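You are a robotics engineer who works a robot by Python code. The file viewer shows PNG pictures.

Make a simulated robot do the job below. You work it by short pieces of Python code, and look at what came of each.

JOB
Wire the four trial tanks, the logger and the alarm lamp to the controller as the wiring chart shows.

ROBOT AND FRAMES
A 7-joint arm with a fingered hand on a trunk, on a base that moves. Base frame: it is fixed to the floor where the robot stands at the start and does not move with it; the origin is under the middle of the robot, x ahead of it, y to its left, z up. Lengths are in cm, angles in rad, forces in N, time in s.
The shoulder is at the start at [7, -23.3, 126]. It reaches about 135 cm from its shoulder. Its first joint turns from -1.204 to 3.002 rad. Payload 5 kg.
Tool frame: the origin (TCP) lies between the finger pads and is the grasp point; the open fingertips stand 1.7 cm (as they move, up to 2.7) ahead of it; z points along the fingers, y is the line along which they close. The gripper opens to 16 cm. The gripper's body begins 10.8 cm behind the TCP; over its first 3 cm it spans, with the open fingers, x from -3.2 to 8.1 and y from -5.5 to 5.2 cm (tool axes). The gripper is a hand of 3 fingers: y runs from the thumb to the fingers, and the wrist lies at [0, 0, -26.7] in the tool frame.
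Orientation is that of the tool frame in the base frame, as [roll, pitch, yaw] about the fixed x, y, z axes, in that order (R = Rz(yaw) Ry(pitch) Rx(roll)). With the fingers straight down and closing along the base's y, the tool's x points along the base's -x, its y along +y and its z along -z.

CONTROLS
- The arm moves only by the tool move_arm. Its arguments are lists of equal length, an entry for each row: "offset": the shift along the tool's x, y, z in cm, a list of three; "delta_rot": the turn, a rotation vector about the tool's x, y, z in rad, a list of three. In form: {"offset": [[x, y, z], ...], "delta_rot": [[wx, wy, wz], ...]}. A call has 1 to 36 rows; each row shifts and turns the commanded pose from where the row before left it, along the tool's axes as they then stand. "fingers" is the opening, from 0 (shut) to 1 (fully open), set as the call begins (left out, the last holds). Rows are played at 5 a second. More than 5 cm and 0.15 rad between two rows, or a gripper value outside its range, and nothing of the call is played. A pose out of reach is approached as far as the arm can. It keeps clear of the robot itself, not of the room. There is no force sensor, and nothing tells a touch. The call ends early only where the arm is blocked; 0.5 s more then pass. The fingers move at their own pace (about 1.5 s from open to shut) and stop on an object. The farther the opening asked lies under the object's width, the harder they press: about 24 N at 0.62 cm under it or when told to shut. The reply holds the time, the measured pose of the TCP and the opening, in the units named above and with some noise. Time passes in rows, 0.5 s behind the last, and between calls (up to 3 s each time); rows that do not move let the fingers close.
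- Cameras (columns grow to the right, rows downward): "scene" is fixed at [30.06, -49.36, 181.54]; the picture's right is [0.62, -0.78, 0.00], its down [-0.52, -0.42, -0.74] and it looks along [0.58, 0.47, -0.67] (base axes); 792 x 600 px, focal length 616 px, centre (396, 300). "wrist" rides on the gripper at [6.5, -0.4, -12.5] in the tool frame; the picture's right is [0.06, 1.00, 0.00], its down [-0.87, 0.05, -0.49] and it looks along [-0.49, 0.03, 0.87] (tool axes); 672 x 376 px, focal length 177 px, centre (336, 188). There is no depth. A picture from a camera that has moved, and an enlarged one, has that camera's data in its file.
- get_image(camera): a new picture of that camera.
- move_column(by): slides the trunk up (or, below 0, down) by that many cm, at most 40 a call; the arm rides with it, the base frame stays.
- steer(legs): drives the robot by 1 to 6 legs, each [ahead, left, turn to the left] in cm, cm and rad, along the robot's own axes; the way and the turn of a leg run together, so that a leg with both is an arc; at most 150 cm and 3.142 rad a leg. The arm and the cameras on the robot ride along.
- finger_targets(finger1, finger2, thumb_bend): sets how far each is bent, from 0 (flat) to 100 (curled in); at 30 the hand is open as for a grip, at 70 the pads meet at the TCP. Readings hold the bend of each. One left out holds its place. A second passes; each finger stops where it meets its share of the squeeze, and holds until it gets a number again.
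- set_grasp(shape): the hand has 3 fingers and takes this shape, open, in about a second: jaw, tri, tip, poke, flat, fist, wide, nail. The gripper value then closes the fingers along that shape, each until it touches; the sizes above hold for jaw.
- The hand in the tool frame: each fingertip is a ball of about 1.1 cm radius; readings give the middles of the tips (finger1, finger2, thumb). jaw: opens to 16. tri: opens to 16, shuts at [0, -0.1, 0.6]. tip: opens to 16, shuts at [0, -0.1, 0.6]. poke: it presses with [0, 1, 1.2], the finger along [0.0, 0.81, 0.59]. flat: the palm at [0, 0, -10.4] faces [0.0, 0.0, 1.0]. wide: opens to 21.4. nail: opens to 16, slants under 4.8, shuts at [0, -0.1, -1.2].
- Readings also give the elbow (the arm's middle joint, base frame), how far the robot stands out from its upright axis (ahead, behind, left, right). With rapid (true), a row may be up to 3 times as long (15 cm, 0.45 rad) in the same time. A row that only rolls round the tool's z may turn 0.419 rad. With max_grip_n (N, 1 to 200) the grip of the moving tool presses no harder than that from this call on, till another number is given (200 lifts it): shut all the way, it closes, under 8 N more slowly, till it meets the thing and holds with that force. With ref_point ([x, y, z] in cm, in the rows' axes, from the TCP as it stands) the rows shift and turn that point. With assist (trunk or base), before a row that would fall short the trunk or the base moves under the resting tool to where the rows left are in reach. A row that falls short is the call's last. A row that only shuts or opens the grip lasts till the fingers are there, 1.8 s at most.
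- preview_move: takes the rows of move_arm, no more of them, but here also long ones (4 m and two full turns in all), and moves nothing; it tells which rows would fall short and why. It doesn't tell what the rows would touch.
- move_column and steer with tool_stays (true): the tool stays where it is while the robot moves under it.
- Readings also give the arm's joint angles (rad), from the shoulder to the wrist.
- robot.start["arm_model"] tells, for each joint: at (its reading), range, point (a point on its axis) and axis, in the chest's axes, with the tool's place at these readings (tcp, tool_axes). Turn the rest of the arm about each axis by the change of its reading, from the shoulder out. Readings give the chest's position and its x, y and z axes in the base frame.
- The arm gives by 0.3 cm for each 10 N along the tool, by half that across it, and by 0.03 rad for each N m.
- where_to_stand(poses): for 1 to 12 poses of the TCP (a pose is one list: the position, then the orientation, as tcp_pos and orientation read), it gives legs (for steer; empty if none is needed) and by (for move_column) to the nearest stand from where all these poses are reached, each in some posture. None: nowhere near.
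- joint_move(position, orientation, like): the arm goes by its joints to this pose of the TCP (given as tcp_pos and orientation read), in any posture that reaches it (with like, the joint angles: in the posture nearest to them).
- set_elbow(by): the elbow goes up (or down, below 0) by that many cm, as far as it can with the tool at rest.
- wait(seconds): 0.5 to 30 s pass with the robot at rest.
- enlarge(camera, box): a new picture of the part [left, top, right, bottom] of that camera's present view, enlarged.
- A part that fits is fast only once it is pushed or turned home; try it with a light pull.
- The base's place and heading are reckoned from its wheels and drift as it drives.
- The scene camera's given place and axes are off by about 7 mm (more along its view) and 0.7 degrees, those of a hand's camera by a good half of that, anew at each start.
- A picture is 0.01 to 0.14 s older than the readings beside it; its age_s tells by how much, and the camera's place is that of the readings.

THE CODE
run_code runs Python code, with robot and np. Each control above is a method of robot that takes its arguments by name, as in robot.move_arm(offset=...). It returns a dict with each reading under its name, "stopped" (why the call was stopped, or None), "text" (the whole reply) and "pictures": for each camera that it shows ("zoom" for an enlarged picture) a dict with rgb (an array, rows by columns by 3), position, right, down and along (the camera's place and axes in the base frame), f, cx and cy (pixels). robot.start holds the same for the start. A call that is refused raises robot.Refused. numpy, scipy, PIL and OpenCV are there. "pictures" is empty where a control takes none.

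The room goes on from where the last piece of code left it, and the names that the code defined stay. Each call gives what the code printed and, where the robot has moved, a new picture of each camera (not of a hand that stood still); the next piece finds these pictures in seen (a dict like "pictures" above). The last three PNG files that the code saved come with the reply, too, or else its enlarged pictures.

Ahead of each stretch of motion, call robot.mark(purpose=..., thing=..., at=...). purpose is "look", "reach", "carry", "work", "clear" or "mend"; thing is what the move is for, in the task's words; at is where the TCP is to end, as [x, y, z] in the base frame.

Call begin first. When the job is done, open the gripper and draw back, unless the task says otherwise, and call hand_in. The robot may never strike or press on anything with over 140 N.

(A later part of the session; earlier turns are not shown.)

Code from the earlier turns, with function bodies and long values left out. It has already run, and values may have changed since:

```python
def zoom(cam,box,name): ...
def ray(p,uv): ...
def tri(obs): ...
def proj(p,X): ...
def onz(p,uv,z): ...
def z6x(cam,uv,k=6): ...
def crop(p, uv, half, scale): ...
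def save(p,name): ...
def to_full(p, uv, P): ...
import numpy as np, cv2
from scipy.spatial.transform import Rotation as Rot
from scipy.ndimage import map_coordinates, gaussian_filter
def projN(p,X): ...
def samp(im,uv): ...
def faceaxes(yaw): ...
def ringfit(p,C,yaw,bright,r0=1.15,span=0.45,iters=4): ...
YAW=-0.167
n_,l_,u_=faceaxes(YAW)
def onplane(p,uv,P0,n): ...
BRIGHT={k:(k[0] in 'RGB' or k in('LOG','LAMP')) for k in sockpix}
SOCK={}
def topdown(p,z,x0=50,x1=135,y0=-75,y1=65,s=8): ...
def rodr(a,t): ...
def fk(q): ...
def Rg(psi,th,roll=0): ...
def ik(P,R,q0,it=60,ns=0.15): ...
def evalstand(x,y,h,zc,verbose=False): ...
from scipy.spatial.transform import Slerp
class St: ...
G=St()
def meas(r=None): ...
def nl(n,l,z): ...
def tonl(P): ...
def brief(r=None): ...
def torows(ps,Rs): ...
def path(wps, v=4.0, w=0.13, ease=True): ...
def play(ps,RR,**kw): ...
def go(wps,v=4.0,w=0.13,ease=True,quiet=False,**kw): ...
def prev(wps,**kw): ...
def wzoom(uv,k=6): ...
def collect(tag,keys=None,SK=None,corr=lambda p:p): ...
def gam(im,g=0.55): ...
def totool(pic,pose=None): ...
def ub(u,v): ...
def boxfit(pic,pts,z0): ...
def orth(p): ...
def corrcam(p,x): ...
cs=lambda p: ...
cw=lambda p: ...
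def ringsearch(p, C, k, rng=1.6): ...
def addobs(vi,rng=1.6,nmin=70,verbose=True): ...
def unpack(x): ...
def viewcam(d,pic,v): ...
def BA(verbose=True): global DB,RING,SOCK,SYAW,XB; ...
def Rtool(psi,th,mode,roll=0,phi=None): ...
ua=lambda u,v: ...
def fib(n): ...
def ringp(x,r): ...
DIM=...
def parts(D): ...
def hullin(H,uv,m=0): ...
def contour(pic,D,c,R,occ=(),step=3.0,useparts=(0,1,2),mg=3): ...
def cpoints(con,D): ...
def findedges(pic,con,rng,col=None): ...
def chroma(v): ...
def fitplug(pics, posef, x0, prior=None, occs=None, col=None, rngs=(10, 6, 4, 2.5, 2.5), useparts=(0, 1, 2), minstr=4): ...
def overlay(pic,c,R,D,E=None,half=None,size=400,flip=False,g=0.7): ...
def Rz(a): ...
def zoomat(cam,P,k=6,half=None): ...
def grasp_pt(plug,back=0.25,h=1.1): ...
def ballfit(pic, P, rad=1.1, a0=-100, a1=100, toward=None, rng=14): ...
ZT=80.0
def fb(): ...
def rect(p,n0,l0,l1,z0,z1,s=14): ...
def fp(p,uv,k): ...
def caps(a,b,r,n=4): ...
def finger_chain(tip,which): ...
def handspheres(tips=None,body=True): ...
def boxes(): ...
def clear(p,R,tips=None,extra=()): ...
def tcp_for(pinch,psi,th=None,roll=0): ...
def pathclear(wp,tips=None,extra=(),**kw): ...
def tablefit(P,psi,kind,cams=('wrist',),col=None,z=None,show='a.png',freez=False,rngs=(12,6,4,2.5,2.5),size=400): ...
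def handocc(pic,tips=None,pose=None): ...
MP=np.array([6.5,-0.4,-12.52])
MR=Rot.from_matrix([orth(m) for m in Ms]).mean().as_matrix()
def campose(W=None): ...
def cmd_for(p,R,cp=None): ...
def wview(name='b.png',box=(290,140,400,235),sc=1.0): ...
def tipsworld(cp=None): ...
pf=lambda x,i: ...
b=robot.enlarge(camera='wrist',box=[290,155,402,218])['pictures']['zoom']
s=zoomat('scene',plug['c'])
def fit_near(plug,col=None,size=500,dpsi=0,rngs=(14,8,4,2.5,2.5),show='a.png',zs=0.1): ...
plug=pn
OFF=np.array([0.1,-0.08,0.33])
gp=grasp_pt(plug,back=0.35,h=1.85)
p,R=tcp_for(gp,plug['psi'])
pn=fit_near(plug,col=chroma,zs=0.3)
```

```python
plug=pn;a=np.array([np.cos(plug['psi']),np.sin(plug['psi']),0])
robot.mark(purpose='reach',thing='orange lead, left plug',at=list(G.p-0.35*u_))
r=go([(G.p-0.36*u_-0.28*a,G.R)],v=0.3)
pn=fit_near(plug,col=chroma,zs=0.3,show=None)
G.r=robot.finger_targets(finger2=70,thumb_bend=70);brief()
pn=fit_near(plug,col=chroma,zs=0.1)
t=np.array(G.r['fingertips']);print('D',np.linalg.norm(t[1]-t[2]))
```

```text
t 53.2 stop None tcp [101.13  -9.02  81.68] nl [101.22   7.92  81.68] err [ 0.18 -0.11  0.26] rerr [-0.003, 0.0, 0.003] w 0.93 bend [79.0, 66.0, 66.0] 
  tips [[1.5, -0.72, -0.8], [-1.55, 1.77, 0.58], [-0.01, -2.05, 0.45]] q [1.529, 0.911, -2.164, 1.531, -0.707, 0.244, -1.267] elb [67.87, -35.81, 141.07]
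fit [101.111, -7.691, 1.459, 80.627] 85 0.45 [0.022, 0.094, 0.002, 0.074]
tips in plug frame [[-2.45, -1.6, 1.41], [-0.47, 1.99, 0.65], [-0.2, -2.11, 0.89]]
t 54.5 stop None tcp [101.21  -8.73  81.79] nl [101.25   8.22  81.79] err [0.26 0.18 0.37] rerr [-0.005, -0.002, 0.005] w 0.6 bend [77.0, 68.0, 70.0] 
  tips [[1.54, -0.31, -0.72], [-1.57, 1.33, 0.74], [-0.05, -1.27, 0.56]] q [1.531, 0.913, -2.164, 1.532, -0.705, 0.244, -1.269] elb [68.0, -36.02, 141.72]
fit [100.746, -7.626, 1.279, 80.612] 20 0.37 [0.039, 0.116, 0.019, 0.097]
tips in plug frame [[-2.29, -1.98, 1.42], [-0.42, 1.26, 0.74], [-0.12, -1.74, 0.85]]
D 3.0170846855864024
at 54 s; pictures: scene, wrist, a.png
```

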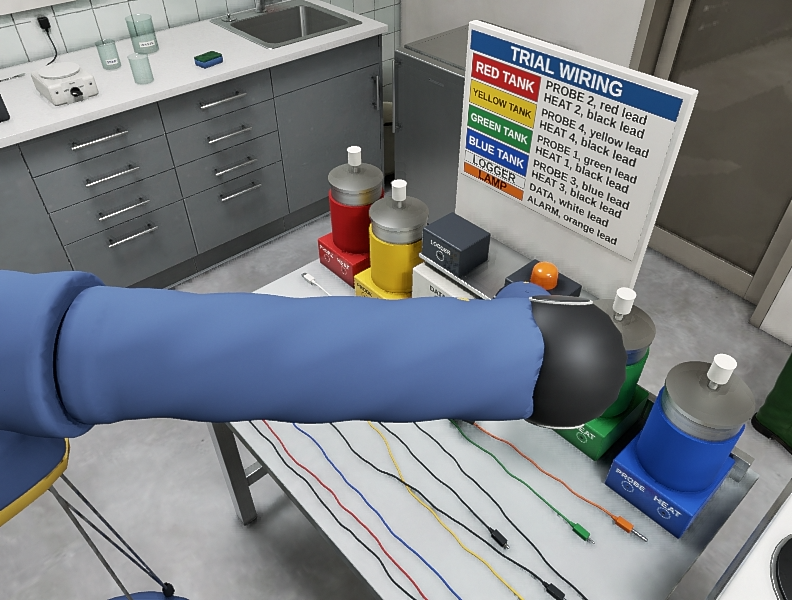

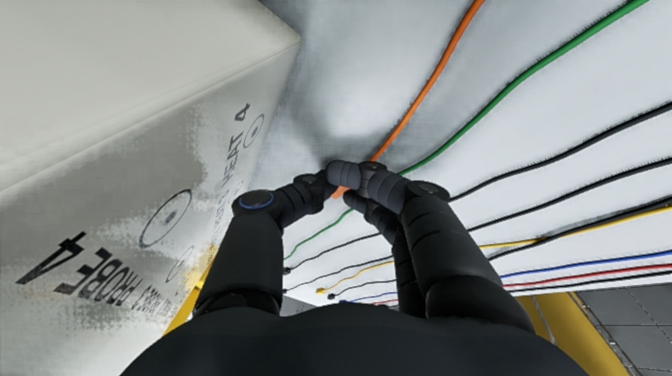

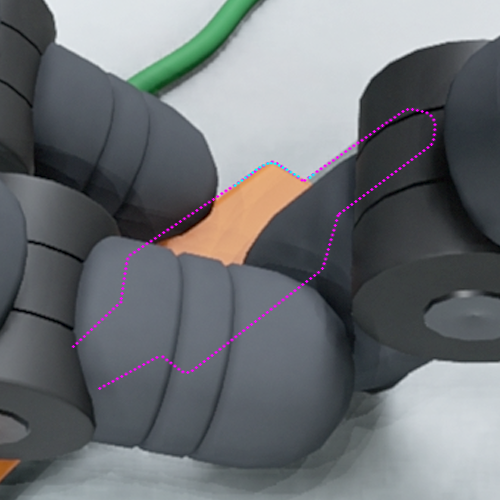

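```python
robot.mark(purpose='mend',thing='orange lead, left plug',at=list(G.p))
G.r=robot.finger_targets(finger2=65,thumb_bend=64);brief()
plug=dict(plug,c=np.array([100.85,-7.6,80.6]),psi=1.38)
pn=fit_near(plug,col=chroma,zs=0.1,rngs=(25,14,8,4,2.5,2.5))
```

```text
t 55.8 stop None tcp [101.07  -8.87  81.87] nl [101.14   8.05  81.87] err [0.12 0.04 0.45] rerr [-0.002, 0.003, 0.005] w 1.14 bend [79.0, 67.0, 63.0] 
  tips [[1.48, -0.76, -0.68], [-1.55, 1.54, 0.89], [0.03, -2.44, 0.6]] q [1.531, 0.911, -2.164, 1.529, -0.709, 0.251, -1.269] elb [67.72, -35.71, 141.58]
fit [101.103, -7.512, 1.477, 80.686] 100 0.55 [0.017, 0.074, 0.002, 0.058]
tips in plug frame [[-2.46, -1.53, 1.5], [-0.28, 1.84, 0.6], [-0.12, -2.43, 0.99]]
at 56 s; pictures: scene, wrist, a.png
```

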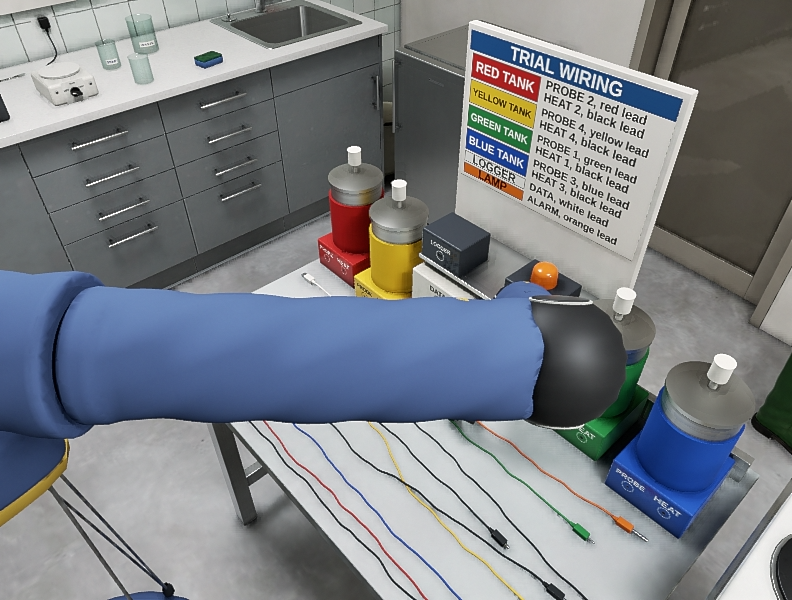

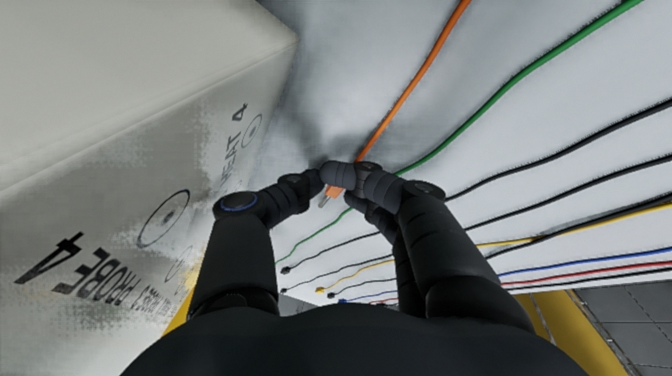

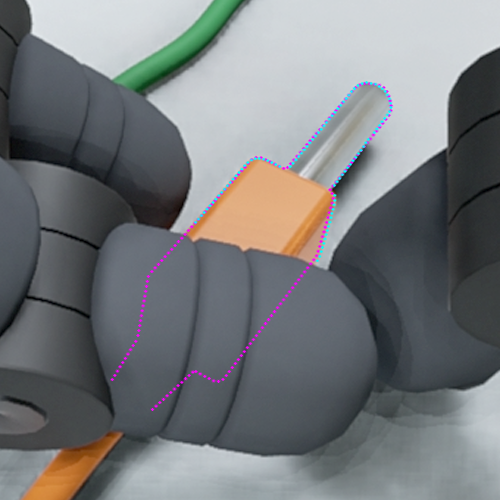

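```python
plug=pn;plug['c'][2]=ZT+0.6
PHI=-np.radians(17.5);TH=np.radians(18);PC=np.array([-0.75,-0.15,0.53])
gp=grasp_pt(plug,back=0.35,h=1.85);p,R=tcp_for(gp,plug['psi']);print(clear(p,R))
OFF=np.array([0.14,-0.05,0.2])
r=go([(G.p+0.35*u_,G.R,0.35),(p-OFF,R)],v=0.6,w=0.06)
G.r=robot.finger_targets(finger2=66,thumb_bend=66);fb()
pn=fit_near(plug,col=chroma,zs=0.15,show=None)
def pinch_err(plug,back=0.35):
    # where the tips are in the plug's frame
    T=(tipsworld()-plug['c'])@Rz(plug['psi']);return T
T=pinch_err(pn);mid=(T[1]+T[2])/2;dz=0.66-T[1][2]
d=Rz(pn['psi'])@np.array([-0.35-mid[0],-0.0-mid[1],dz]);print(d)
r=go([(G.p+d,G.R)],v=0.3)
G.r=robot.finger_targets(finger2=70,thumb_bend=68.3);brief()
pn2=fit_near(dict(pn,psi=pn['psi']-0.1),col=chroma,zs=0.1,rngs=(25,14,8,4,2.5,2.5))
t=np.array(G.r['fingertips']);print('D',np.linalg.norm(t[1]-t[2]))
```

```text
(0.55, 'C', [0.0, -5.4, -4.8])
t 57.2 stop None tcp [100.91  -8.79  82.24] nl [100.97   8.11  82.24] err [-0.02 -0.09  0.32] rerr [0.002, 0.001, 0.003] w 1.14 bend [79.0, 65.0, 63.0] 
  tips [[1.48, -0.76, -0.68], [-1.47, 2.11, 0.74], [-0.02, -2.5, 0.44]] q [1.527, 0.908, -2.138, 1.539, -0.756, 0.218, -1.127] elb [68.08, -35.76, 141.4]
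t 58.1 bend [79.0, 66.0, 65.0] tips [[1.48, -0.76, -0.68], [-1.48, 1.95, 0.73], [0.02, -2.19, 0.5]] w 0.88
fit [101.095, -7.583, 1.486, 80.634] 91 0.54 [0.014, 0.082, 0.004, 0.068]
tips in plug frame [[-2.59, -1.3, 1.89], [-0.21, 2.16, 1.17], [-0.5, -2.24, 1.33]]
[-0.04  0.01 -0.51]
t 59.2 stop None tcp [101.08  -8.79  81.78] nl [101.13   8.13  81.78] err [ 0.19 -0.1   0.37] rerr [0.001, 0.0, 0.004] w 0.85 bend [79.0, 66.0, 65.0] 
  tips [[1.48, -0.76, -0.68], [-1.48, 1.95, 0.73], [-0.01, -2.04, 0.46]] q [1.536, 0.901, -2.162, 1.538, -0.737, 0.223, -1.119] elb [68.61, -35.24, 141.47]
t 60.4 stop None tcp [101.02  -8.71  81.58] nl [101.06   8.2   81.58] err [ 0.13 -0.02  0.17] rerr [0.001, 0.0, 0.004] w 0.81 bend [79.0, 71.0, 65.0] 
  tips [[1.48, -0.76, -0.68], [-1.53, 0.79, 0.48], [0.03, -1.96, 0.22]] q [1.536, 0.901, -2.162, 1.538, -0.733, 0.222, -1.121] elb [68.61, -35.24, 141.47]
fit [101.299, -7.543, 1.327, 80.618] 45 0.32 [0.018, 0.091, 0.005, 0.073]
tips in plug frame [[-2.45, -1.47, 1.36], [-0.19, 1.29, 1.0], [-0.43, -1.88, 1.05]]
D 3.1723335259710637
at 60 s; pictures: scene, wrist, a.png
```

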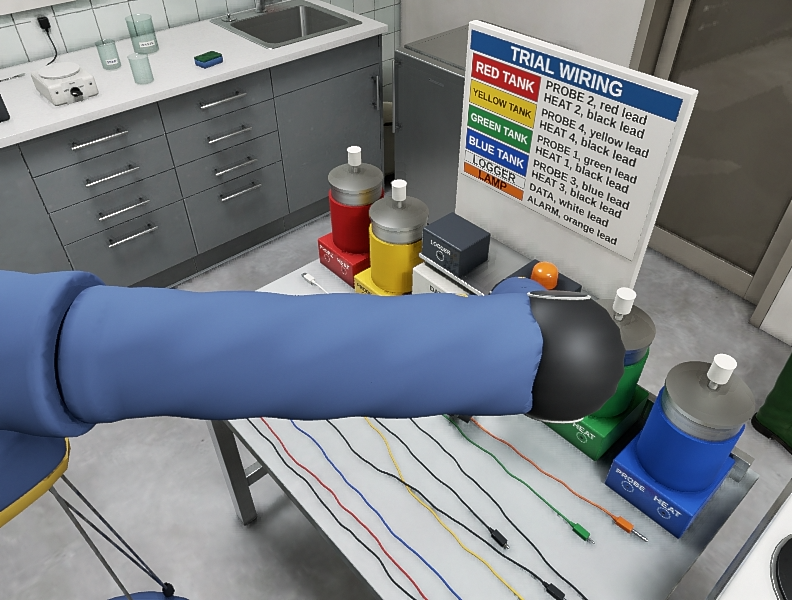

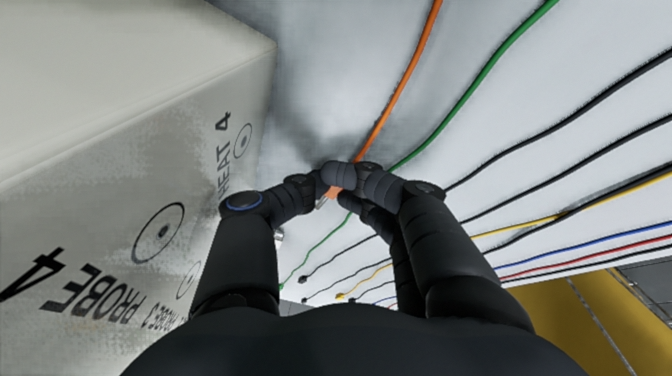

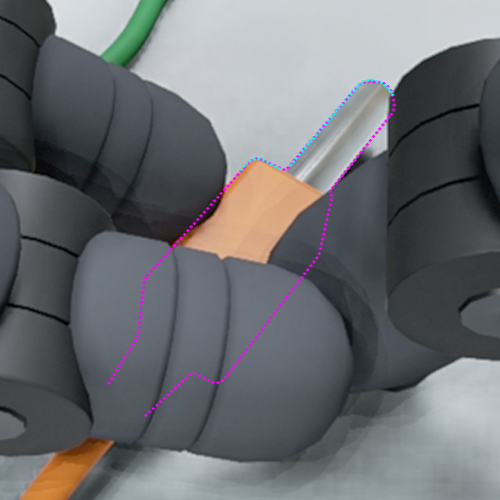

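```python
def handpic(box=(292,158,404,221)):
    b=robot.enlarge(camera='wrist',box=list(box))['pictures']['zoom'];return b
def intool(pic):
    # calibrated wrist picture in the tool frame (no pose noise)
    q=dict(pic);q['position']=MP.copy();q['right'],q['down'],q['along']=MR.T;return cw(q)
H0=handpic();cp0=campose();held0=(cp0[1].T@(pn2['c']-cp0[0]),cp0[1].T@Rz(pn2['psi']));tips0=np.array(G.r['fingertips'])
robot.mark(purpose='carry',thing='orange lead, left plug to LAMP',at=list(SOCK['LAMP']-2*n_))
r=go([(G.p+nl(-0.1,0,1.0),G.R,0.7),(G.p+nl(-2,0,5),G.R,1.8)])
H1=handpic()
save(np.hstack([gam(H0['rgb'])[::-1,::-1][:,150:600],gam(H1['rgb'])[::-1,::-1][:,150:600]]),'a.png')
```

```text
t 62.1 stop None tcp [99.17 -8.31 86.45] nl [99.17  8.29 86.45] err [0.25 0.05 0.04] rerr [0.002, -0.001, 0.005] w 0.73 bend [78.0, 71.0, 70.0] 
  tips [[1.54, -0.32, -0.62], [-1.53, 0.65, 0.61], [-0.01, -1.54, 0.64]] q [1.6, 0.958, -2.145, 1.646, -0.799, 0.195, -1.091] elb [66.27, -37.71, 143.84]
at 62 s; pictures: scene, wrist, a.png
```

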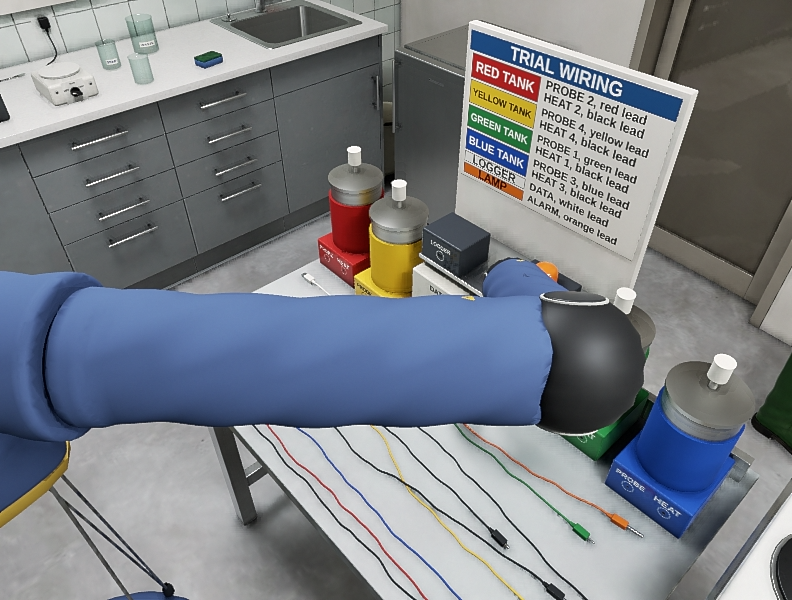

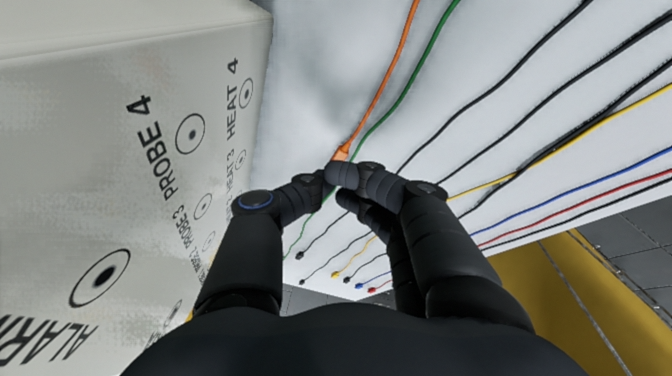

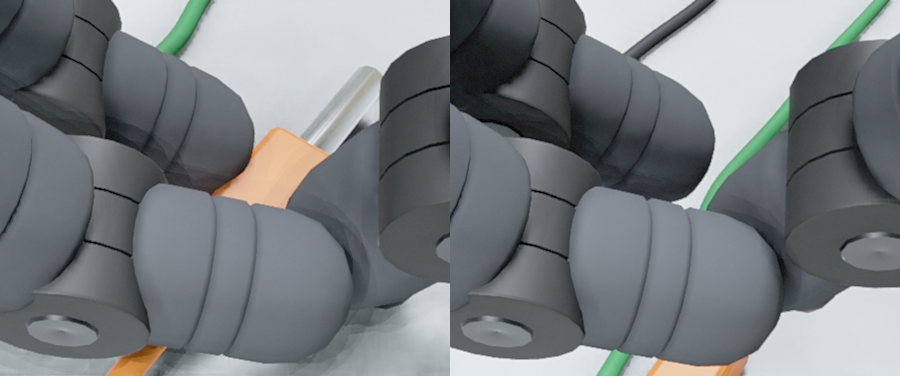

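```python
robot.mark(purpose='mend',thing='orange lead, left plug: take the nail shape',at=list(G.p+nl(-4,0,1)))
r=go([(G.p+nl(-4,0,1),G.R)],v=2)
print(clear(*meas(),tips=[[1.5,9.1,0.6],[-1.5,9.1,0.6],[0,-9.2,0.5]]))
G.r=robot.set_grasp(shape='nail');fb()
G.r=robot.move_arm(offset=[[0,0,0]],delta_rot=[[0,0,0]],fingers=0.15);fb()
b=robot.enlarge(camera='wrist',box=[240,140,450,258])['pictures']['zoom']
save(cv2.resize(gam(b['rgb'])[::-1,::-1],None,fx=1.6,fy=1.6,interpolation=cv2.INTER_CUBIC),'b.png')
```

```text
t 63.6 stop None tcp [95.08 -7.76 87.64] nl [95.05  8.15 87.64] err [ 0.11 -0.07  0.23] rerr [0.002, -0.001, 0.005] w 0.73 bend [78.0, 70.0, 70.0] 
  tips [[1.54, -0.32, -0.62], [-1.49, 1.08, 0.57], [-0.01, -1.54, 0.64]] q [1.604, 1.012, -2.142, 1.747, -0.806, 0.14, -1.07] elb [63.72, -39.15, 144.79]
(2.62, 'C', [0.0, -10.1, -1.2])
t 64.5 bend [33.0, 31.0, 32.0] tips [[1.42, 8.47, 0.91], [-1.49, 8.81, 0.69], [-0.02, -9.06, 0.6]] w 15.96
t 67.6 bend [70.0, 70.0, 54.0] tips [[1.42, 2.26, -1.25], [-1.48, 2.2, -1.25], [-0.02, -2.49, -1.42]] w 2.47
at 68 s; pictures: scene, wrist, b.png
```

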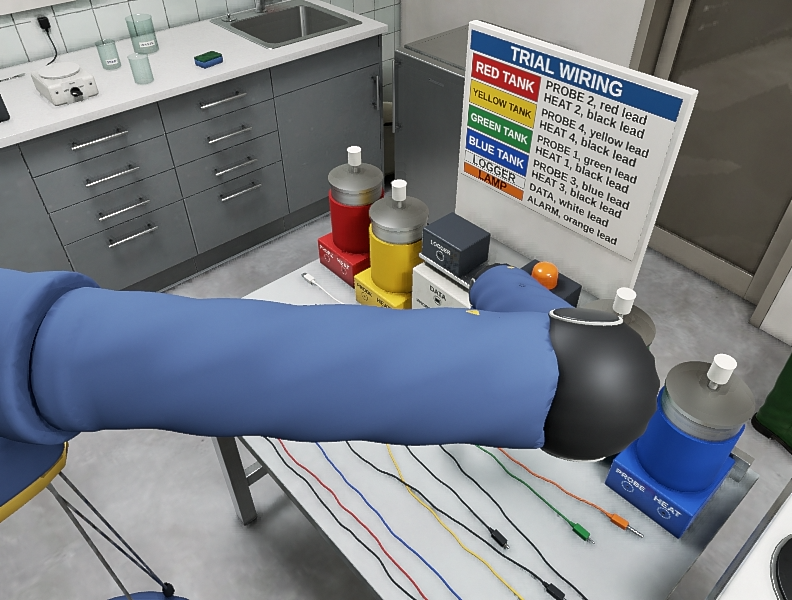

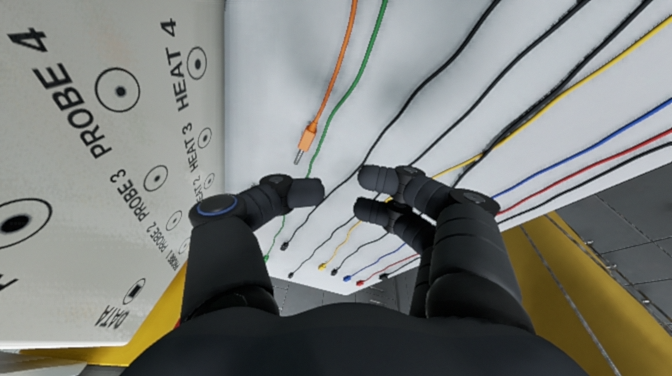

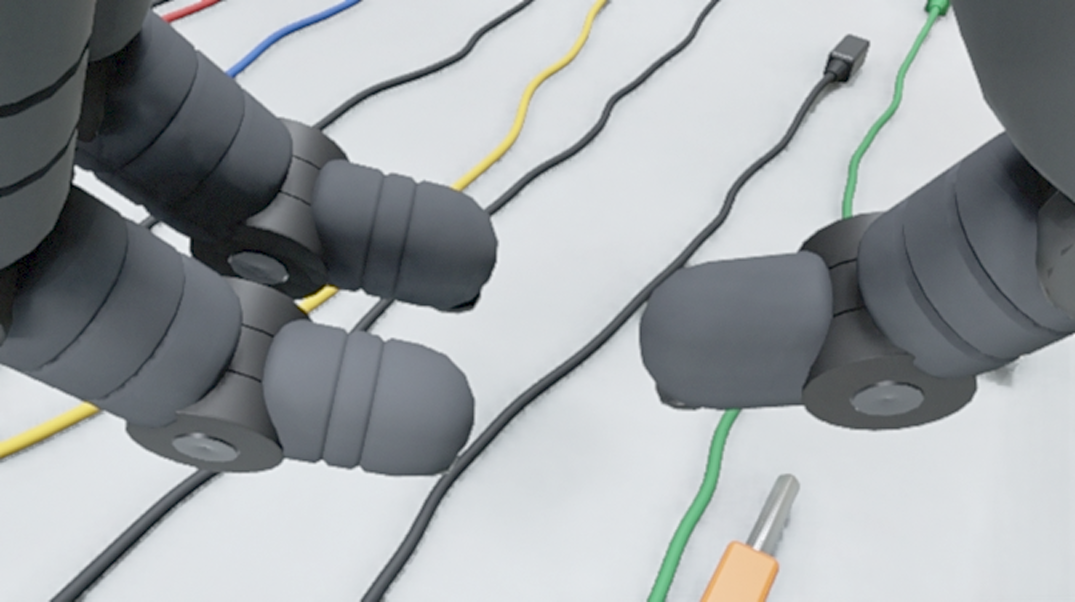

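```python
bt=intool(b);ex=np.array([1.,0,0])
for nm,uv,x in [('f1dist',(205,447),2.65),('f2dist',(258,266),-0.35),('thdist',(887,397),1.2),('f2nail',(470,305),-1.0),('thnail',(665,403),0.5)]:
    print(nm,onplane(bt,ub(*uv),[x,0,0],ex))
b2=robot.enlarge(camera='wrist',box=[160,150,520,352])['pictures']['zoom'];save(cv2.resize(gam(b2['rgb']),None,fx=1.5,fy=1.5),'b.png')
for P in G.r['fingertips']: uv=projN(bt,P);print((672-uv[0])*1.6,(376-uv[1])*1.6)
def finger_chain(tip,which):
    x,y,z=tip
    if which=='th':
        if z<-0.8: dj=np.array([0,y-2.1,z-0.55]);kn=np.array([0,-5.2+0.5*y,-5.0])
        else: dj=np.array([0,y-0.95,z-1.75]);kn=np.array([0,-4.15+0.52*y,-4.8])
        b=np.array([0,-4.0,-11])
    else:
        if z>0.2: dj=np.array([x,y+2.3,z-1.55]);kn=np.array([x,4.85+0.4*y,-4.55])
        else: dj=np.array([x,y+2.65,z-0.7]);kn=np.array([x,5.4+0.55*y,-4.7])
        b=np.array([x,4.2,-11])
    return np.array(tip,float),dj,kn,b
P=onz(cw(robot.get_image(camera='wrist')['pictures']['wrist']),(307,140),80.6)
plug=tablefit(P,1.38,'alarm',col=chroma,rngs=(25,12,6,3,2.5),freez=True)
```

```text
f1dist [ 2.65  4.61 -2.24]
f2dist [-0.35  4.63 -2.17]
thdist [ 1.2  -4.69 -2.07]
f2nail [-1.    1.69 -0.35]
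thnail [ 0.5  -1.71 -0.05]
405.2777497737156 407.08576121140095
437.00562526937415 249.643166724991
723.3643530461912 336.6411067470483
plug [99.385, -7.147, 1.346, 81.105] nl [99.19  9.47 81.11] n 168 rms 0.59
at 68 s; pictures: b.png, a.png
```

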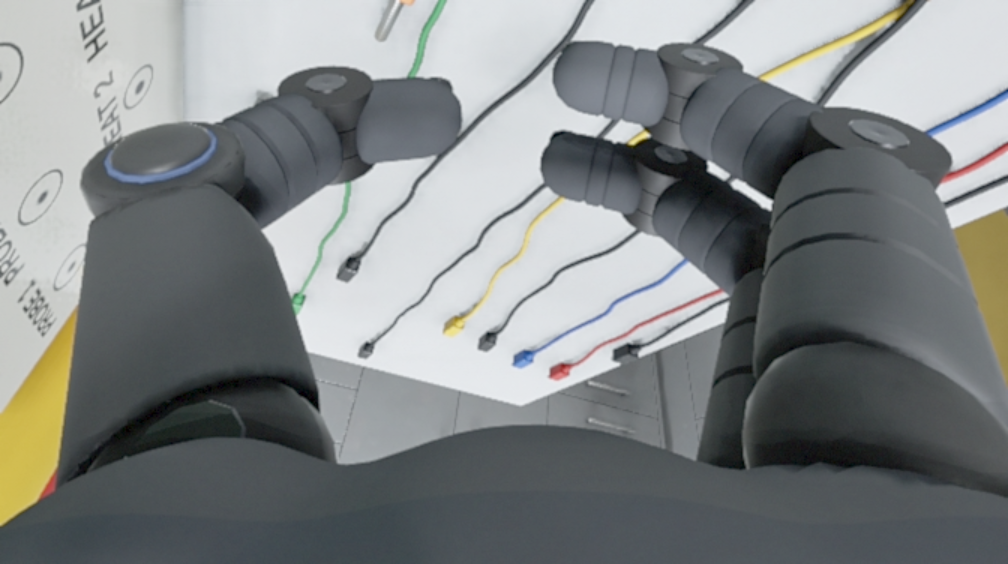

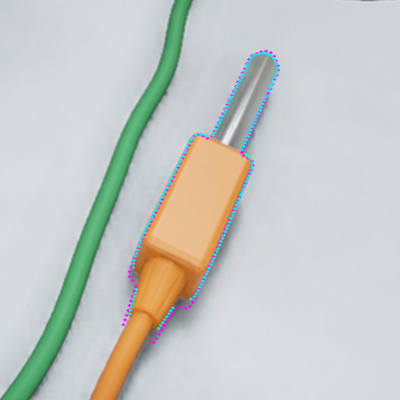

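```python
plug=tablefit(plug['c'],1.346,'alarm',col=chroma,rngs=(25,12,6,3,2.5),show=None)
pic=plug['pics'][0]
def plugmap(pic,plug,z=None,h=5,s=40,marks=()):
    z=ZT+0.2 if z is None else z
    t=np.arange(h,-h,-1/s);A,B=np.meshgrid(t,t,indexing='ij');R=Rz(plug['psi'])
    P=np.r_[plug['c'][:2],z]+A[...,None]*R[:,0]+B[...,None]*R[:,1];uv=projN(pic,P).astype(np.float32)-0.5
    im=gam(cv2.remap(pic['rgb'],uv[...,0],uv[...,1],cv2.INTER_CUBIC),0.8).copy()
    for k in range(-int(h),int(h)+1):
        for j in range(-int(h),int(h)+1): cv2.circle(im,(int((h-j)*s),int((h-k)*s)),2 if (k or j) else 4,(0,0,255),-1)
    for m in marks: cv2.circle(im,(int((h-m[1])*s),int((h-m[0])*s)),int(m[2]*s),(255,0,255),1)
    return im
wide=zoomat('wrist',plug['c'],half=7)
pf=lambda x,i:(x[:3],Rot.from_euler('ZYX',x[3:6]).as_matrix(),DIM['alarm'])
x,info=fitplug([pic],pf,np.r_[plug['c'],plug['psi'],0,0],col=chroma);print(x.round(3).tolist(),info['rms'],info['sd'].round(3))
save(np.hstack([plugmap(wide,plug),overlay(pic,*pf(x,0),E=info['E'][0],flip=True)]),'a.png')
```

```text
plug [99.474, -6.722, 1.345, 80.6] nl [99.21  9.91 80.6 ] n 170 rms 0.63
[99.388, -7.139, 81.441, 1.346, 0.092, -0.001] 0.34411591334215996 [0.01 0.04 0.07 0.   0.01 0.01]
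at 68 s; pictures: a.png
```

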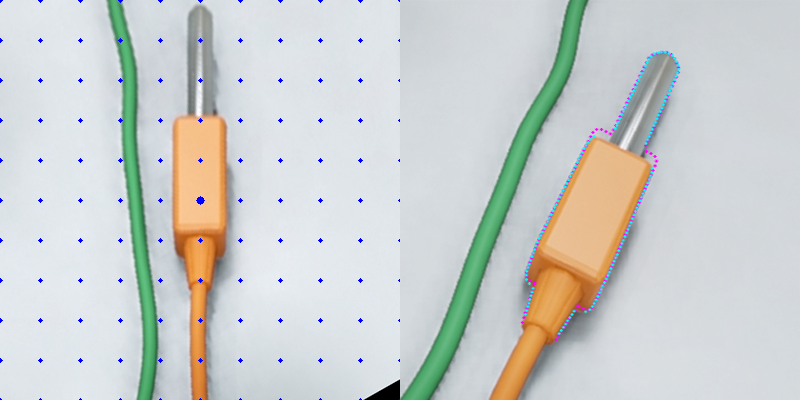

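```python
def edgescore(pic,con,col=None,sig=1.5):
    key='g%.1f'%sig
    if key not in pic: pic[key]=gaussian_filter(255*(pic['rgb']/255.)**0.8,(sig,sig,0))
    uv=con[:,4:6];nr=con[:,6:8];a=samp(pic[key],uv-sig*nr);b=samp(pic[key],uv+sig*nr)
    s=np.linalg.norm(a-b,axis=1)
    if col is not None: m=con[:,0]!=1;s[m]=np.clip(col(a[m])-col(b[m]),0,None)
    return np.sqrt(s).sum()
def coarse(pic,D,c,R,col=None,occ=(),ra=1.0,rl=0.6,ry=0.12,st_=0.1):
    con=contour(pic,D,c,R,occ,step=5);X=cpoints(con,D);best=(-1,)
    for dy in np.arange(-ry,ry+1e-6,0.04):
        R2=R@Rz(dy);XR=X@R2.T
        for da in np.arange(-ra,ra+1e-6,st_):
            for dl in np.arange(-rl,rl+1e-6,st_):
                c2=c+R@[da,dl,0];cc=con.copy();cc[:,4:6]=projN(pic,XR+c2);s=edgescore(pic,cc,col,2.5)
                if s>best[0]: best=(s,c2,dy)
    return best[1],best[2]
def tablefit(P,psi,kind,cam='wrist',col=None,show='a.png',zs=0.002,size=400,ra=1.0,rl=0.6,ry=0.12,half=4.5):
    z=ZT+0.6;D=DIM[kind];P=np.r_[P[:2],z]
    pic=zoomat(cam,P,half=half);occ=handocc(pic,pose=campose()) if cam=='wrist' else ()
    c,dy=coarse(pic,D,P,Rz(psi),col,occ,ra,rl,ry)
    pf=lambda x,i:(np.r_[x[:2],x[3]],Rz(x[2]),D)
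    x,info=fitplug([pic],pf,np.r_[c[:2],psi+dy,z],prior=lambda x:[(x[3]-z)/zs],col=col,occs=[occ],rngs=(5,3,2.5,2.5))
    if show: save(overlay(pic,*pf(x,0),E=info['E'][0],size=size,flip=cam=='wrist'),show)
    print('plug',x.round(3).tolist(),'nl',tonl(pf(x,0)[0]),'n',info['n'],'rms %.2f'%info['rms'],'sdz %.2f'%info['sd'][3])
    return dict(c=pf(x,0)[0],psi=x[2],kind=kind,pics=[pic])
plug=tablefit(plug['c'],plug['psi'],'alarm',col=chroma,zs=0.5)
plug=tablefit(plug['c'],plug['psi'],'alarm',col=chroma,ra=0.2,rl=0.2,ry=0)
PHI=-np.radians(8);TH=np.radians(7);PC=np.array([-0.75,-0.1,-1.3])
TIPS_OPEN=[[1.5,1.9,-1.25],[-1.5,1.9,-1.25],[0,-2.1,-1.42]]
gp=grasp_pt(plug,back=0.35,h=2.6);p,R=tcp_for(gp,plug['psi']);print(clear(p,R,TIPS_OPEN))
T=cmd_for(p,R)
robot.mark(purpose='reach',thing='orange lead, left plug',at=list(p-1.0*u_))
r=go([(T[0]+2.0*u_,T[1],2),(T[0],T[1],1.0)],w=0.09,fingers=0.106,max_grip_n=12)
pn=fit_near(plug,col=chroma,zs=0.15,rngs=(8,4,2.5,2.5))
```

```text
plug [99.397, -7.089, 1.345, 81.027] nl [99.19  9.53 81.03] n 147 rms 0.56 sdz 0.09
plug [99.47, -6.723, 1.344, 80.6] nl [99.2  9.9 80.6] n 152 rms 0.59 sdz 0.00
(1.47, 'C', [0.0, -6.2, -5.0])
t 69.7 stop None tcp [99.24 -7.53 81.19] nl [99.11  9.07 81.19] err [ 0.14 -0.03  0.21] rerr [-0.002, -0.005, 0.001] w 1.62 bend [71.0, 71.0, 57.0] 
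  tips [[1.46, 1.84, -1.19], [-1.4, 1.87, -1.2], [-0.04, -1.92, -1.38]] q [1.52, 0.848, -2.135, 1.611, -0.869, 0.002, -0.733] elb [70.61, -33.62, 141.68]
fit [99.505, -6.794, 1.343, 80.691] 174 0.60 [0.003, 0.031, 0.001, 0.035]
tips in plug frame [[-2.7, 1.52, 1.54], [0.1, 1.95, 1.88], [-0.73, -1.99, 1.99]]
at 70 s; pictures: scene, wrist, a.png
```

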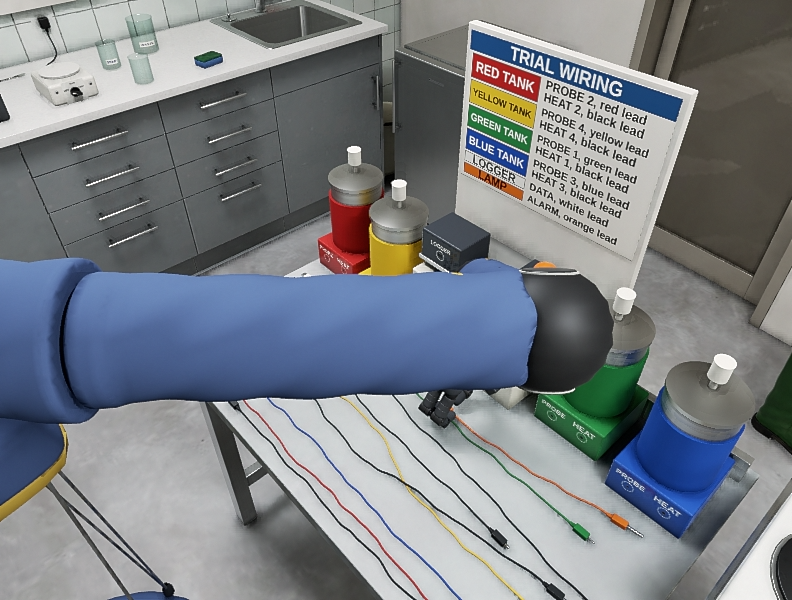

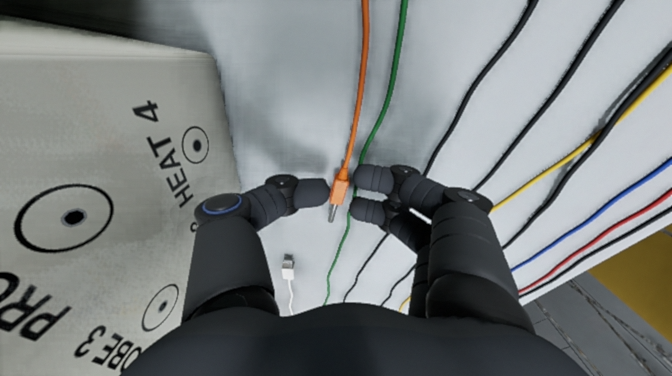

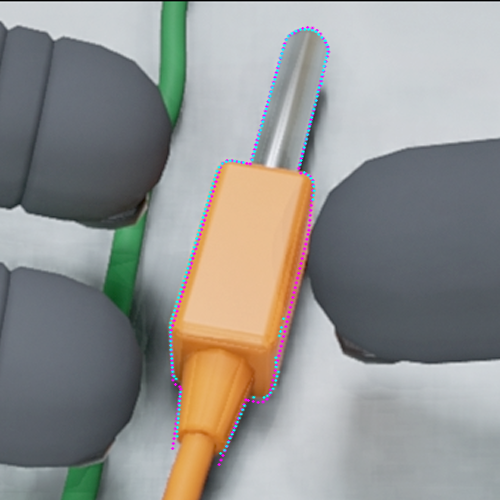

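```python
picA=plug['pics'][0];picB=zoomat('wrist',pn['c'],half=3.6);occB=handocc(picB,pose=campose())
keys=['L','W','H','rc','pl','pr','s0','s1','sl','ch','tr'];d0=np.array([DIM['alarm'][k] for k in keys])
def pf(x,i):
    D=dict(DIM['alarm']);D.update(zip(keys,x[9:]));return x[:3]+(x[6:9] if i==0 else 0),Rot.from_euler('ZYX',x[3:6]).as_matrix(),D
x0=np.r_[pn['c'][:2],80.6,pn['psi'],0,0,0,0,0,d0]
x,info=fitplug([picA,picB],pf,x0,prior=lambda x:np.r_[(x[2]-80.6)/0.05,x[4:6]/0.03,x[6:9]/0.1,(x[9:]-d0)/0.1],col=chroma,occs=[(),occB],rngs=(8,5,3,2.5,2.5))
print(x[:9].round(3).tolist(),dict(zip(keys,x[9:].round(3).tolist())),info['rms'])
save(np.hstack([overlay(p,*pf(x,i),E=info['E'][i],size=600,flip=True) for i,p in enumerate([picA,picB])]),'a.png')
```

```text
[99.52, -6.709, 80.612, 1.345, 0.002, -0.014, -0.034, 0.055, -0.085] {'L': 2.791, 'W': 1.276, 'H': 1.276, 'rc': 0.192, 'pl': 2.999, 'pr': 0.314, 's0': 0.445, 's1': 0.254, 'sl': 1.197, 'ch': 0.214, 'tr': 0.156} 0.23848199825681302
at 70 s; pictures: a.png
```

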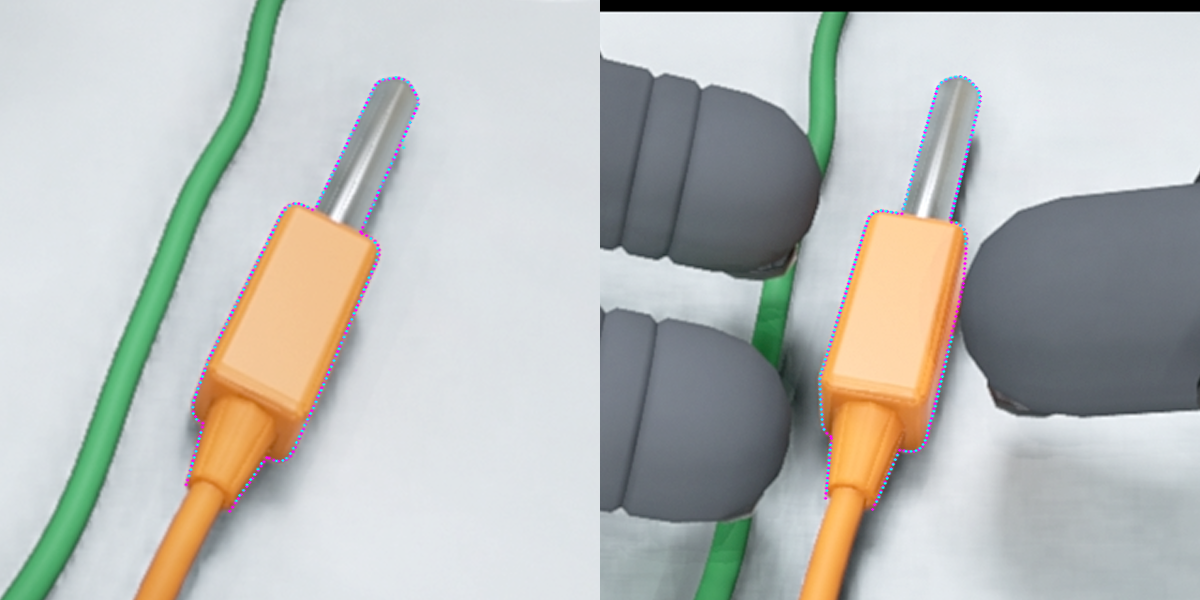

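```python
for k in DIM: DIM[k].update(H=1.28,rc=0.19,s0=0.445,s1=0.254,ch=0.214)
for k in('probe','heat','alarm'): DIM[k]['W']=1.28
DIM['alarm']['tr']=0.156;ZT=80.01  # ZT+0.6 is the height of a lying plug's axis
plug=dict(pn,c=np.r_[x[:2],ZT+0.6],psi=x[3])
T=(tipsworld()-plug['c'])@Rz(plug['psi']);print(T)
d=Rz(plug['psi'])@np.array([0.15-T[1][0],-(T[1][1]+T[2][1])/2-0.05,0.8-T[0][2]]);print(d)
r=go([(G.p+d,G.R)],v=0.4)
pn=fit_near(plug,col=chroma,zs=0.15,rngs=(8,4,2.5,2.5),show=None)
G.r=robot.move_arm(offset=[[0,0,0]],delta_rot=[[0,0,0]],fingers=0,max_grip_n=12);brief()
pn=fit_near(plug,col=chroma,zs=0.15,rngs=(16,8,4,2.5,2.5))
```

```text
[[-2.79  1.52  1.62]
 [ 0.02  1.95  1.96]
 [-0.82 -1.99  2.07]]
[ 0.06  0.12 -0.82]
t 70.8 stop None tcp [99.15 -7.38 80.43] nl [99.    9.2  80.43] err [-0.01 -0.    0.27] rerr [-0.002, -0.005, 0.001] w 1.62 bend [71.0, 71.0, 57.0] 
  tips [[1.46, 1.84, -1.19], [-1.4, 1.87, -1.2], [-0.04, -1.92, -1.38]] q [1.508, 0.841, -2.135, 1.602, -0.86, -0.002, -0.735] elb [70.82, -33.08, 141.46]
fit [99.393, -6.569, 1.345, 80.474] 182 0.35 [0.002, 0.021, 0.001, 0.023]
tips in plug frame [[-2.6, 1.58, 0.82], [0.21, 2.01, 1.17], [-0.63, -1.93, 1.27]]
t 72.1 stop None tcp [99.17 -7.37 80.45] nl [99.02  9.22 80.45] err [0.01 0.01 0.29] rerr [-0.002, -0.005, 0.001] w 0.58 bend [74.0, 73.0, 59.0] 
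  tips [[1.48, 1.17, -1.22], [-1.49, 1.27, -1.15], [-0.02, -1.64, -1.42]] q [1.508, 0.841, -2.135, 1.602, -0.86, -0.002, -0.735] elb [70.82, -33.08, 141.46]
fit [99.424, -6.554, 1.375, 80.458] 116 0.41 [0.006, 0.037, 0.001, 0.038]
tips in plug frame [[-2.5, 1.0, 0.9], [0.43, 1.42, 1.18], [-0.74, -1.63, 1.34]]
at 72 s; pictures: scene, wrist, a.png
```

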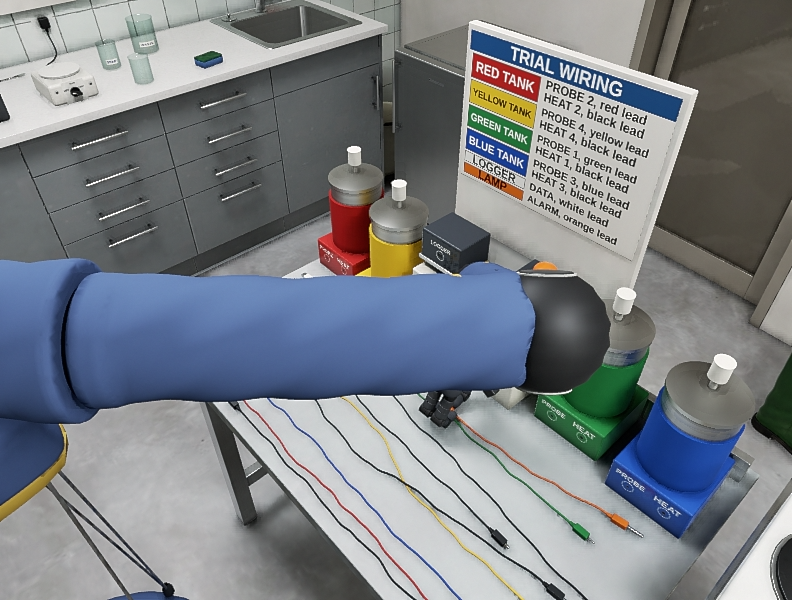

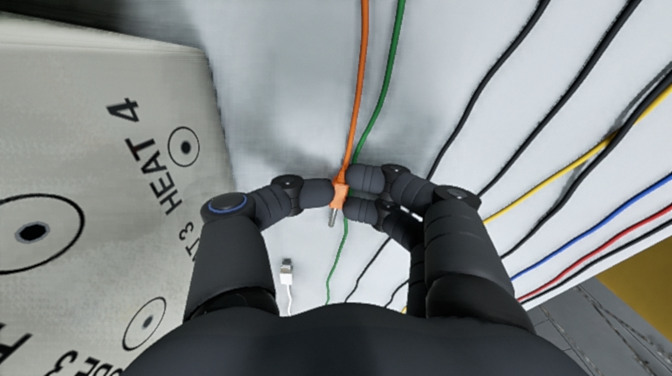

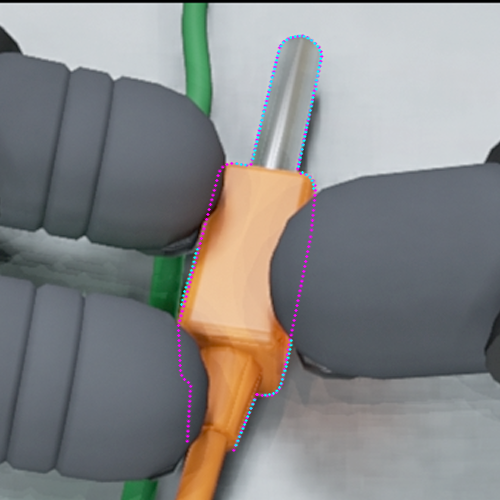

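```python
def heldfit(held,kind,col=None,show='a.png',rngs=(14,8,4,2.5,2.5),sp=(0.3,0.3,0.3),sr=(0.15,0.15,0.15),size=450,pic=None,quiet=False):
    pic=intool(pic or handpic());D=DIM[kind];c0,R0=held
    occ=[handocc(pic,pose=(np.zeros(3),np.eye(3)))]
    pf=lambda x,i:(c0+R0@x[:3],R0@Rot.from_rotvec(x[3:]).as_matrix(),D)
    x,info=fitplug([pic],pf,np.zeros(6),occs=occ,col=col,prior=lambda x:0.5*x/np.r_[sp,sr],rngs=rngs)
    c,R,_=pf(x,0);tip=c+R[:,0]*(D['L']/2+D['pl'])
    if not quiet:
        print('held shift',x[:3].round(2).tolist(),'rot',x[3:].round(3).tolist(),'n',info['n'],'rms %.2f'%info['rms'],'sd',(0.4*info['sd']).round(3).tolist())
        print('  tip in tool',tip,'axis',R[:,0].round(3).tolist(),'fingers in plug',((np.array(G.r['fingertips'])-c)@R).round(2).tolist())
    if show: save(overlay(pic,c,R,D,E=info['E'][0],size=size,flip=True,half=175),show)
    return (c,R)
cp0=campose();held=(cp0[1].T@(pn['c']-cp0[0]),cp0[1].T@Rz(pn['psi']))
robot.mark(purpose='carry',thing='orange lead, left plug to LAMP',at=list(SOCK['LAMP']-2*n_))
r=go([(G.p+nl(0,0,3.5),G.R)],v=0.9)
held=heldfit(held,'alarm',col=chroma)
```

```text
t 73.9 stop None tcp [99.26 -7.25 83.76] nl [99.08  9.35 83.76] err [0.1  0.13 0.1 ] rerr [-0.002, -0.005, 0.001] w 0.43 bend [74.0, 73.0, 59.0] 
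  tips [[1.48, 1.17, -1.22], [-1.55, 1.31, -1.16], [-0.02, -1.52, -1.3]] q [1.564, 0.862, -2.138, 1.646, -0.897, 0.01, -0.714] elb [70.21, -33.87, 143.05]
held shift [0.0, 0.03, -0.07] rot [-0.075, 0.031, 0.014] n 110 rms 0.38 sd [0.027, 0.004, 0.037, 0.007, 0.013, 0.002]
  tip in tool [-5.1  -0.46  0.72] axis [-0.984, -0.095, 0.151] fingers in plug [[-2.52, 0.93, 0.97], [0.45, 1.34, 1.39], [-0.8, -1.62, 1.15]]
at 74 s; pictures: scene, wrist, a.png
```

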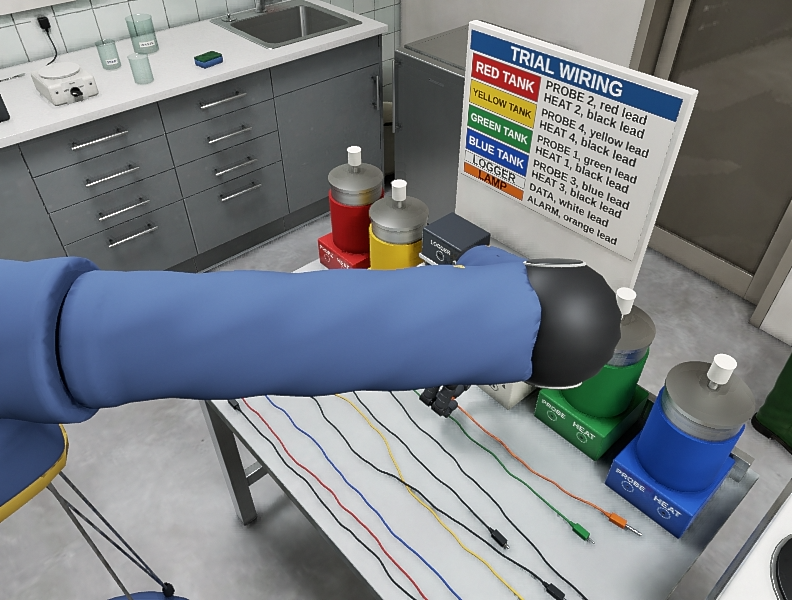

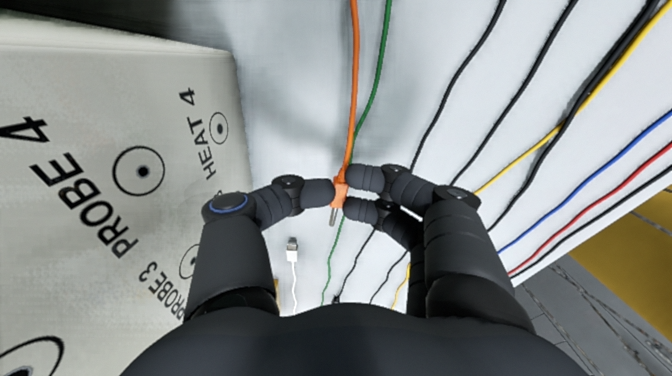

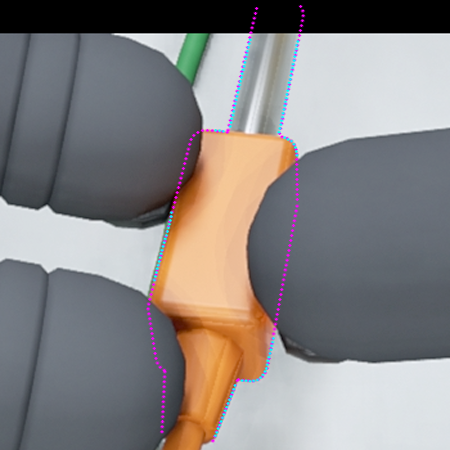

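```python
def handpic(box=(283,163,404,231)): return robot.enlarge(camera='wrist',box=list(box))['pictures']['zoom']
def tiplen(kind): return DIM[kind]['L']/2+DIM[kind]['pl']
def ins_pose(k,held,kind,gap,roll=0,pitch=0,S=None,square=False):
    # tool pose with the pin's tip 'gap' before the socket
    n,l,u=faceaxes(SYAW[k]);c,Rh=held;a=Rh[:,0]
    if square: up=Rh[:,2]
    else: up=-np.array([0,0,1.]);up=up-a*(up@a);up/=np.linalg.norm(up)
    Rp=rodr(l,-pitch)@rodr(n,roll)@np.c_[n,l,u];R=Rp@np.c_[a,np.cross(up,a),up].T
    S=SOCK[k] if S is None else S
    return S-gap*n-R@(c+a*tiplen(kind)),R
def sock_see(k,guess=None,search=0.6,show=None):
    # socket centre from the ring alone, in the frame of the present wrist picture
    C=SOCK[k].copy() if guess is None else np.array(guess);z=zoomat('wrist',C,half=2.6);o=z['position']
    global YAW
    y0=YAW;YAW=SYAW[k]
    try: f=ringsearch(z,C,k,search)
    finally: YAW=y0
    if f is None: return None
    for it in range(2):
        rh=f['r']+(f['ell'][0] if len(f['ell']) else 0);C=o+(f['C']-o)*RING/rh
        f2=ringfit(z,C,SYAW[k],BRIGHT[k],r0=RING,span=0.25,iters=3)
        if f2 is None: break
        f=f2
    rh=f['r']+(f['ell'][0] if len(f['ell']) else 0);f['C']=o+(f['C']-o)*RING/rh;f['pic']=z;f['o']=o
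    return f
def aim(k,held,kind,f=None,cp=None):
    cp=cp or campose();f=f or sock_see(k);n,l,u=faceaxes(SYAW[k]);B=np.c_[n,l,u]
    a=cp[1]@held[1][:,0];tip=cp[0]+cp[1]@(held[0]+held[1][:,0]*tiplen(kind));e=(f['C']-tip)@B
    print(k,'ring n %d rms %.3f ell %s'%(f['n'],f['rms'],f['ell'].round(3).tolist()),'seen-map',(f['C']-SOCK[k])@B,'| socket-tip (gap,left,up)',e,'axis',(a@B).round(3).tolist())
    return e,f,cp
k='LAMP';p,R=ins_pose(k,held,'alarm',2.5)
print('home clearance',clear(*ins_pose(k,held,'alarm',-3.0)))
R1=Slerp([0,1],Rot.from_matrix([G.R,R]))(0.45).as_matrix()
wp=[(nl(95.5,9,96),R1),(p+nl(-4,2.5,0.3),R),(p-OFF,R,2)]
print(pathclear(wp));prev(wp,v=3.5)
r=go(wp,v=3.5,w=0.12)
held=heldfit(held,'alarm',col=chroma)
e,f,cp=aim(k,held,'alarm')
save(gam(f['pic']['rgb'])[::-1,::-1],'b.png')
```

```text
home clearance (-0.13, 'lamp', [-1.6, 1.3, -1.2])
(2.37, 'C', [0.0, -6.0, -5.0])
17 every row is in reach
fingertips at the last pose, as now bent (base frame): [[101.0, -12.3, 106.2], [104.0, -12.4, 106.5], [102.3, -15.1, 106.6]]
t 77.9 stop None tcp [102.65 -13.58 105.29] nl [103.48   3.67 105.29] err [0.21 0.07 0.3 ] rerr [0.001, 0.002, 0.003] w 0.42 bend [74.0, 73.0, 59.0] 
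  tips [[1.48, 1.17, -1.22], [-1.5, 1.35, -1.24], [0.03, -1.56, -1.33]] q [1.763, 0.99, -1.941, 1.778, -1.258, -0.068, 0.846] elb [64.36, -38.46, 150.79]
held shift [0.13, 0.02, -0.18] rot [-0.004, -0.036, 0.009] n 134 rms 0.43 sd [0.013, 0.003, 0.017, 0.004, 0.002, 0.001]
  tip in tool [-5.23 -0.41  0.76] axis [-0.99, -0.084, 0.116] fingers in plug [[-2.61, 0.93, 1.24], [0.33, 1.34, 1.63], [-0.95, -1.68, 1.37]]
LAMP ring n 90 rms 0.002 ell [-0.0, -0.001] seen-map [-0.   -0.11  0.  ] | socket-tip (gap,left,up) [ 2.48 -0.2  -0.02] axis [0.999, 0.011, 0.034]
at 78 s; pictures: scene, wrist, a.png, b.png
```

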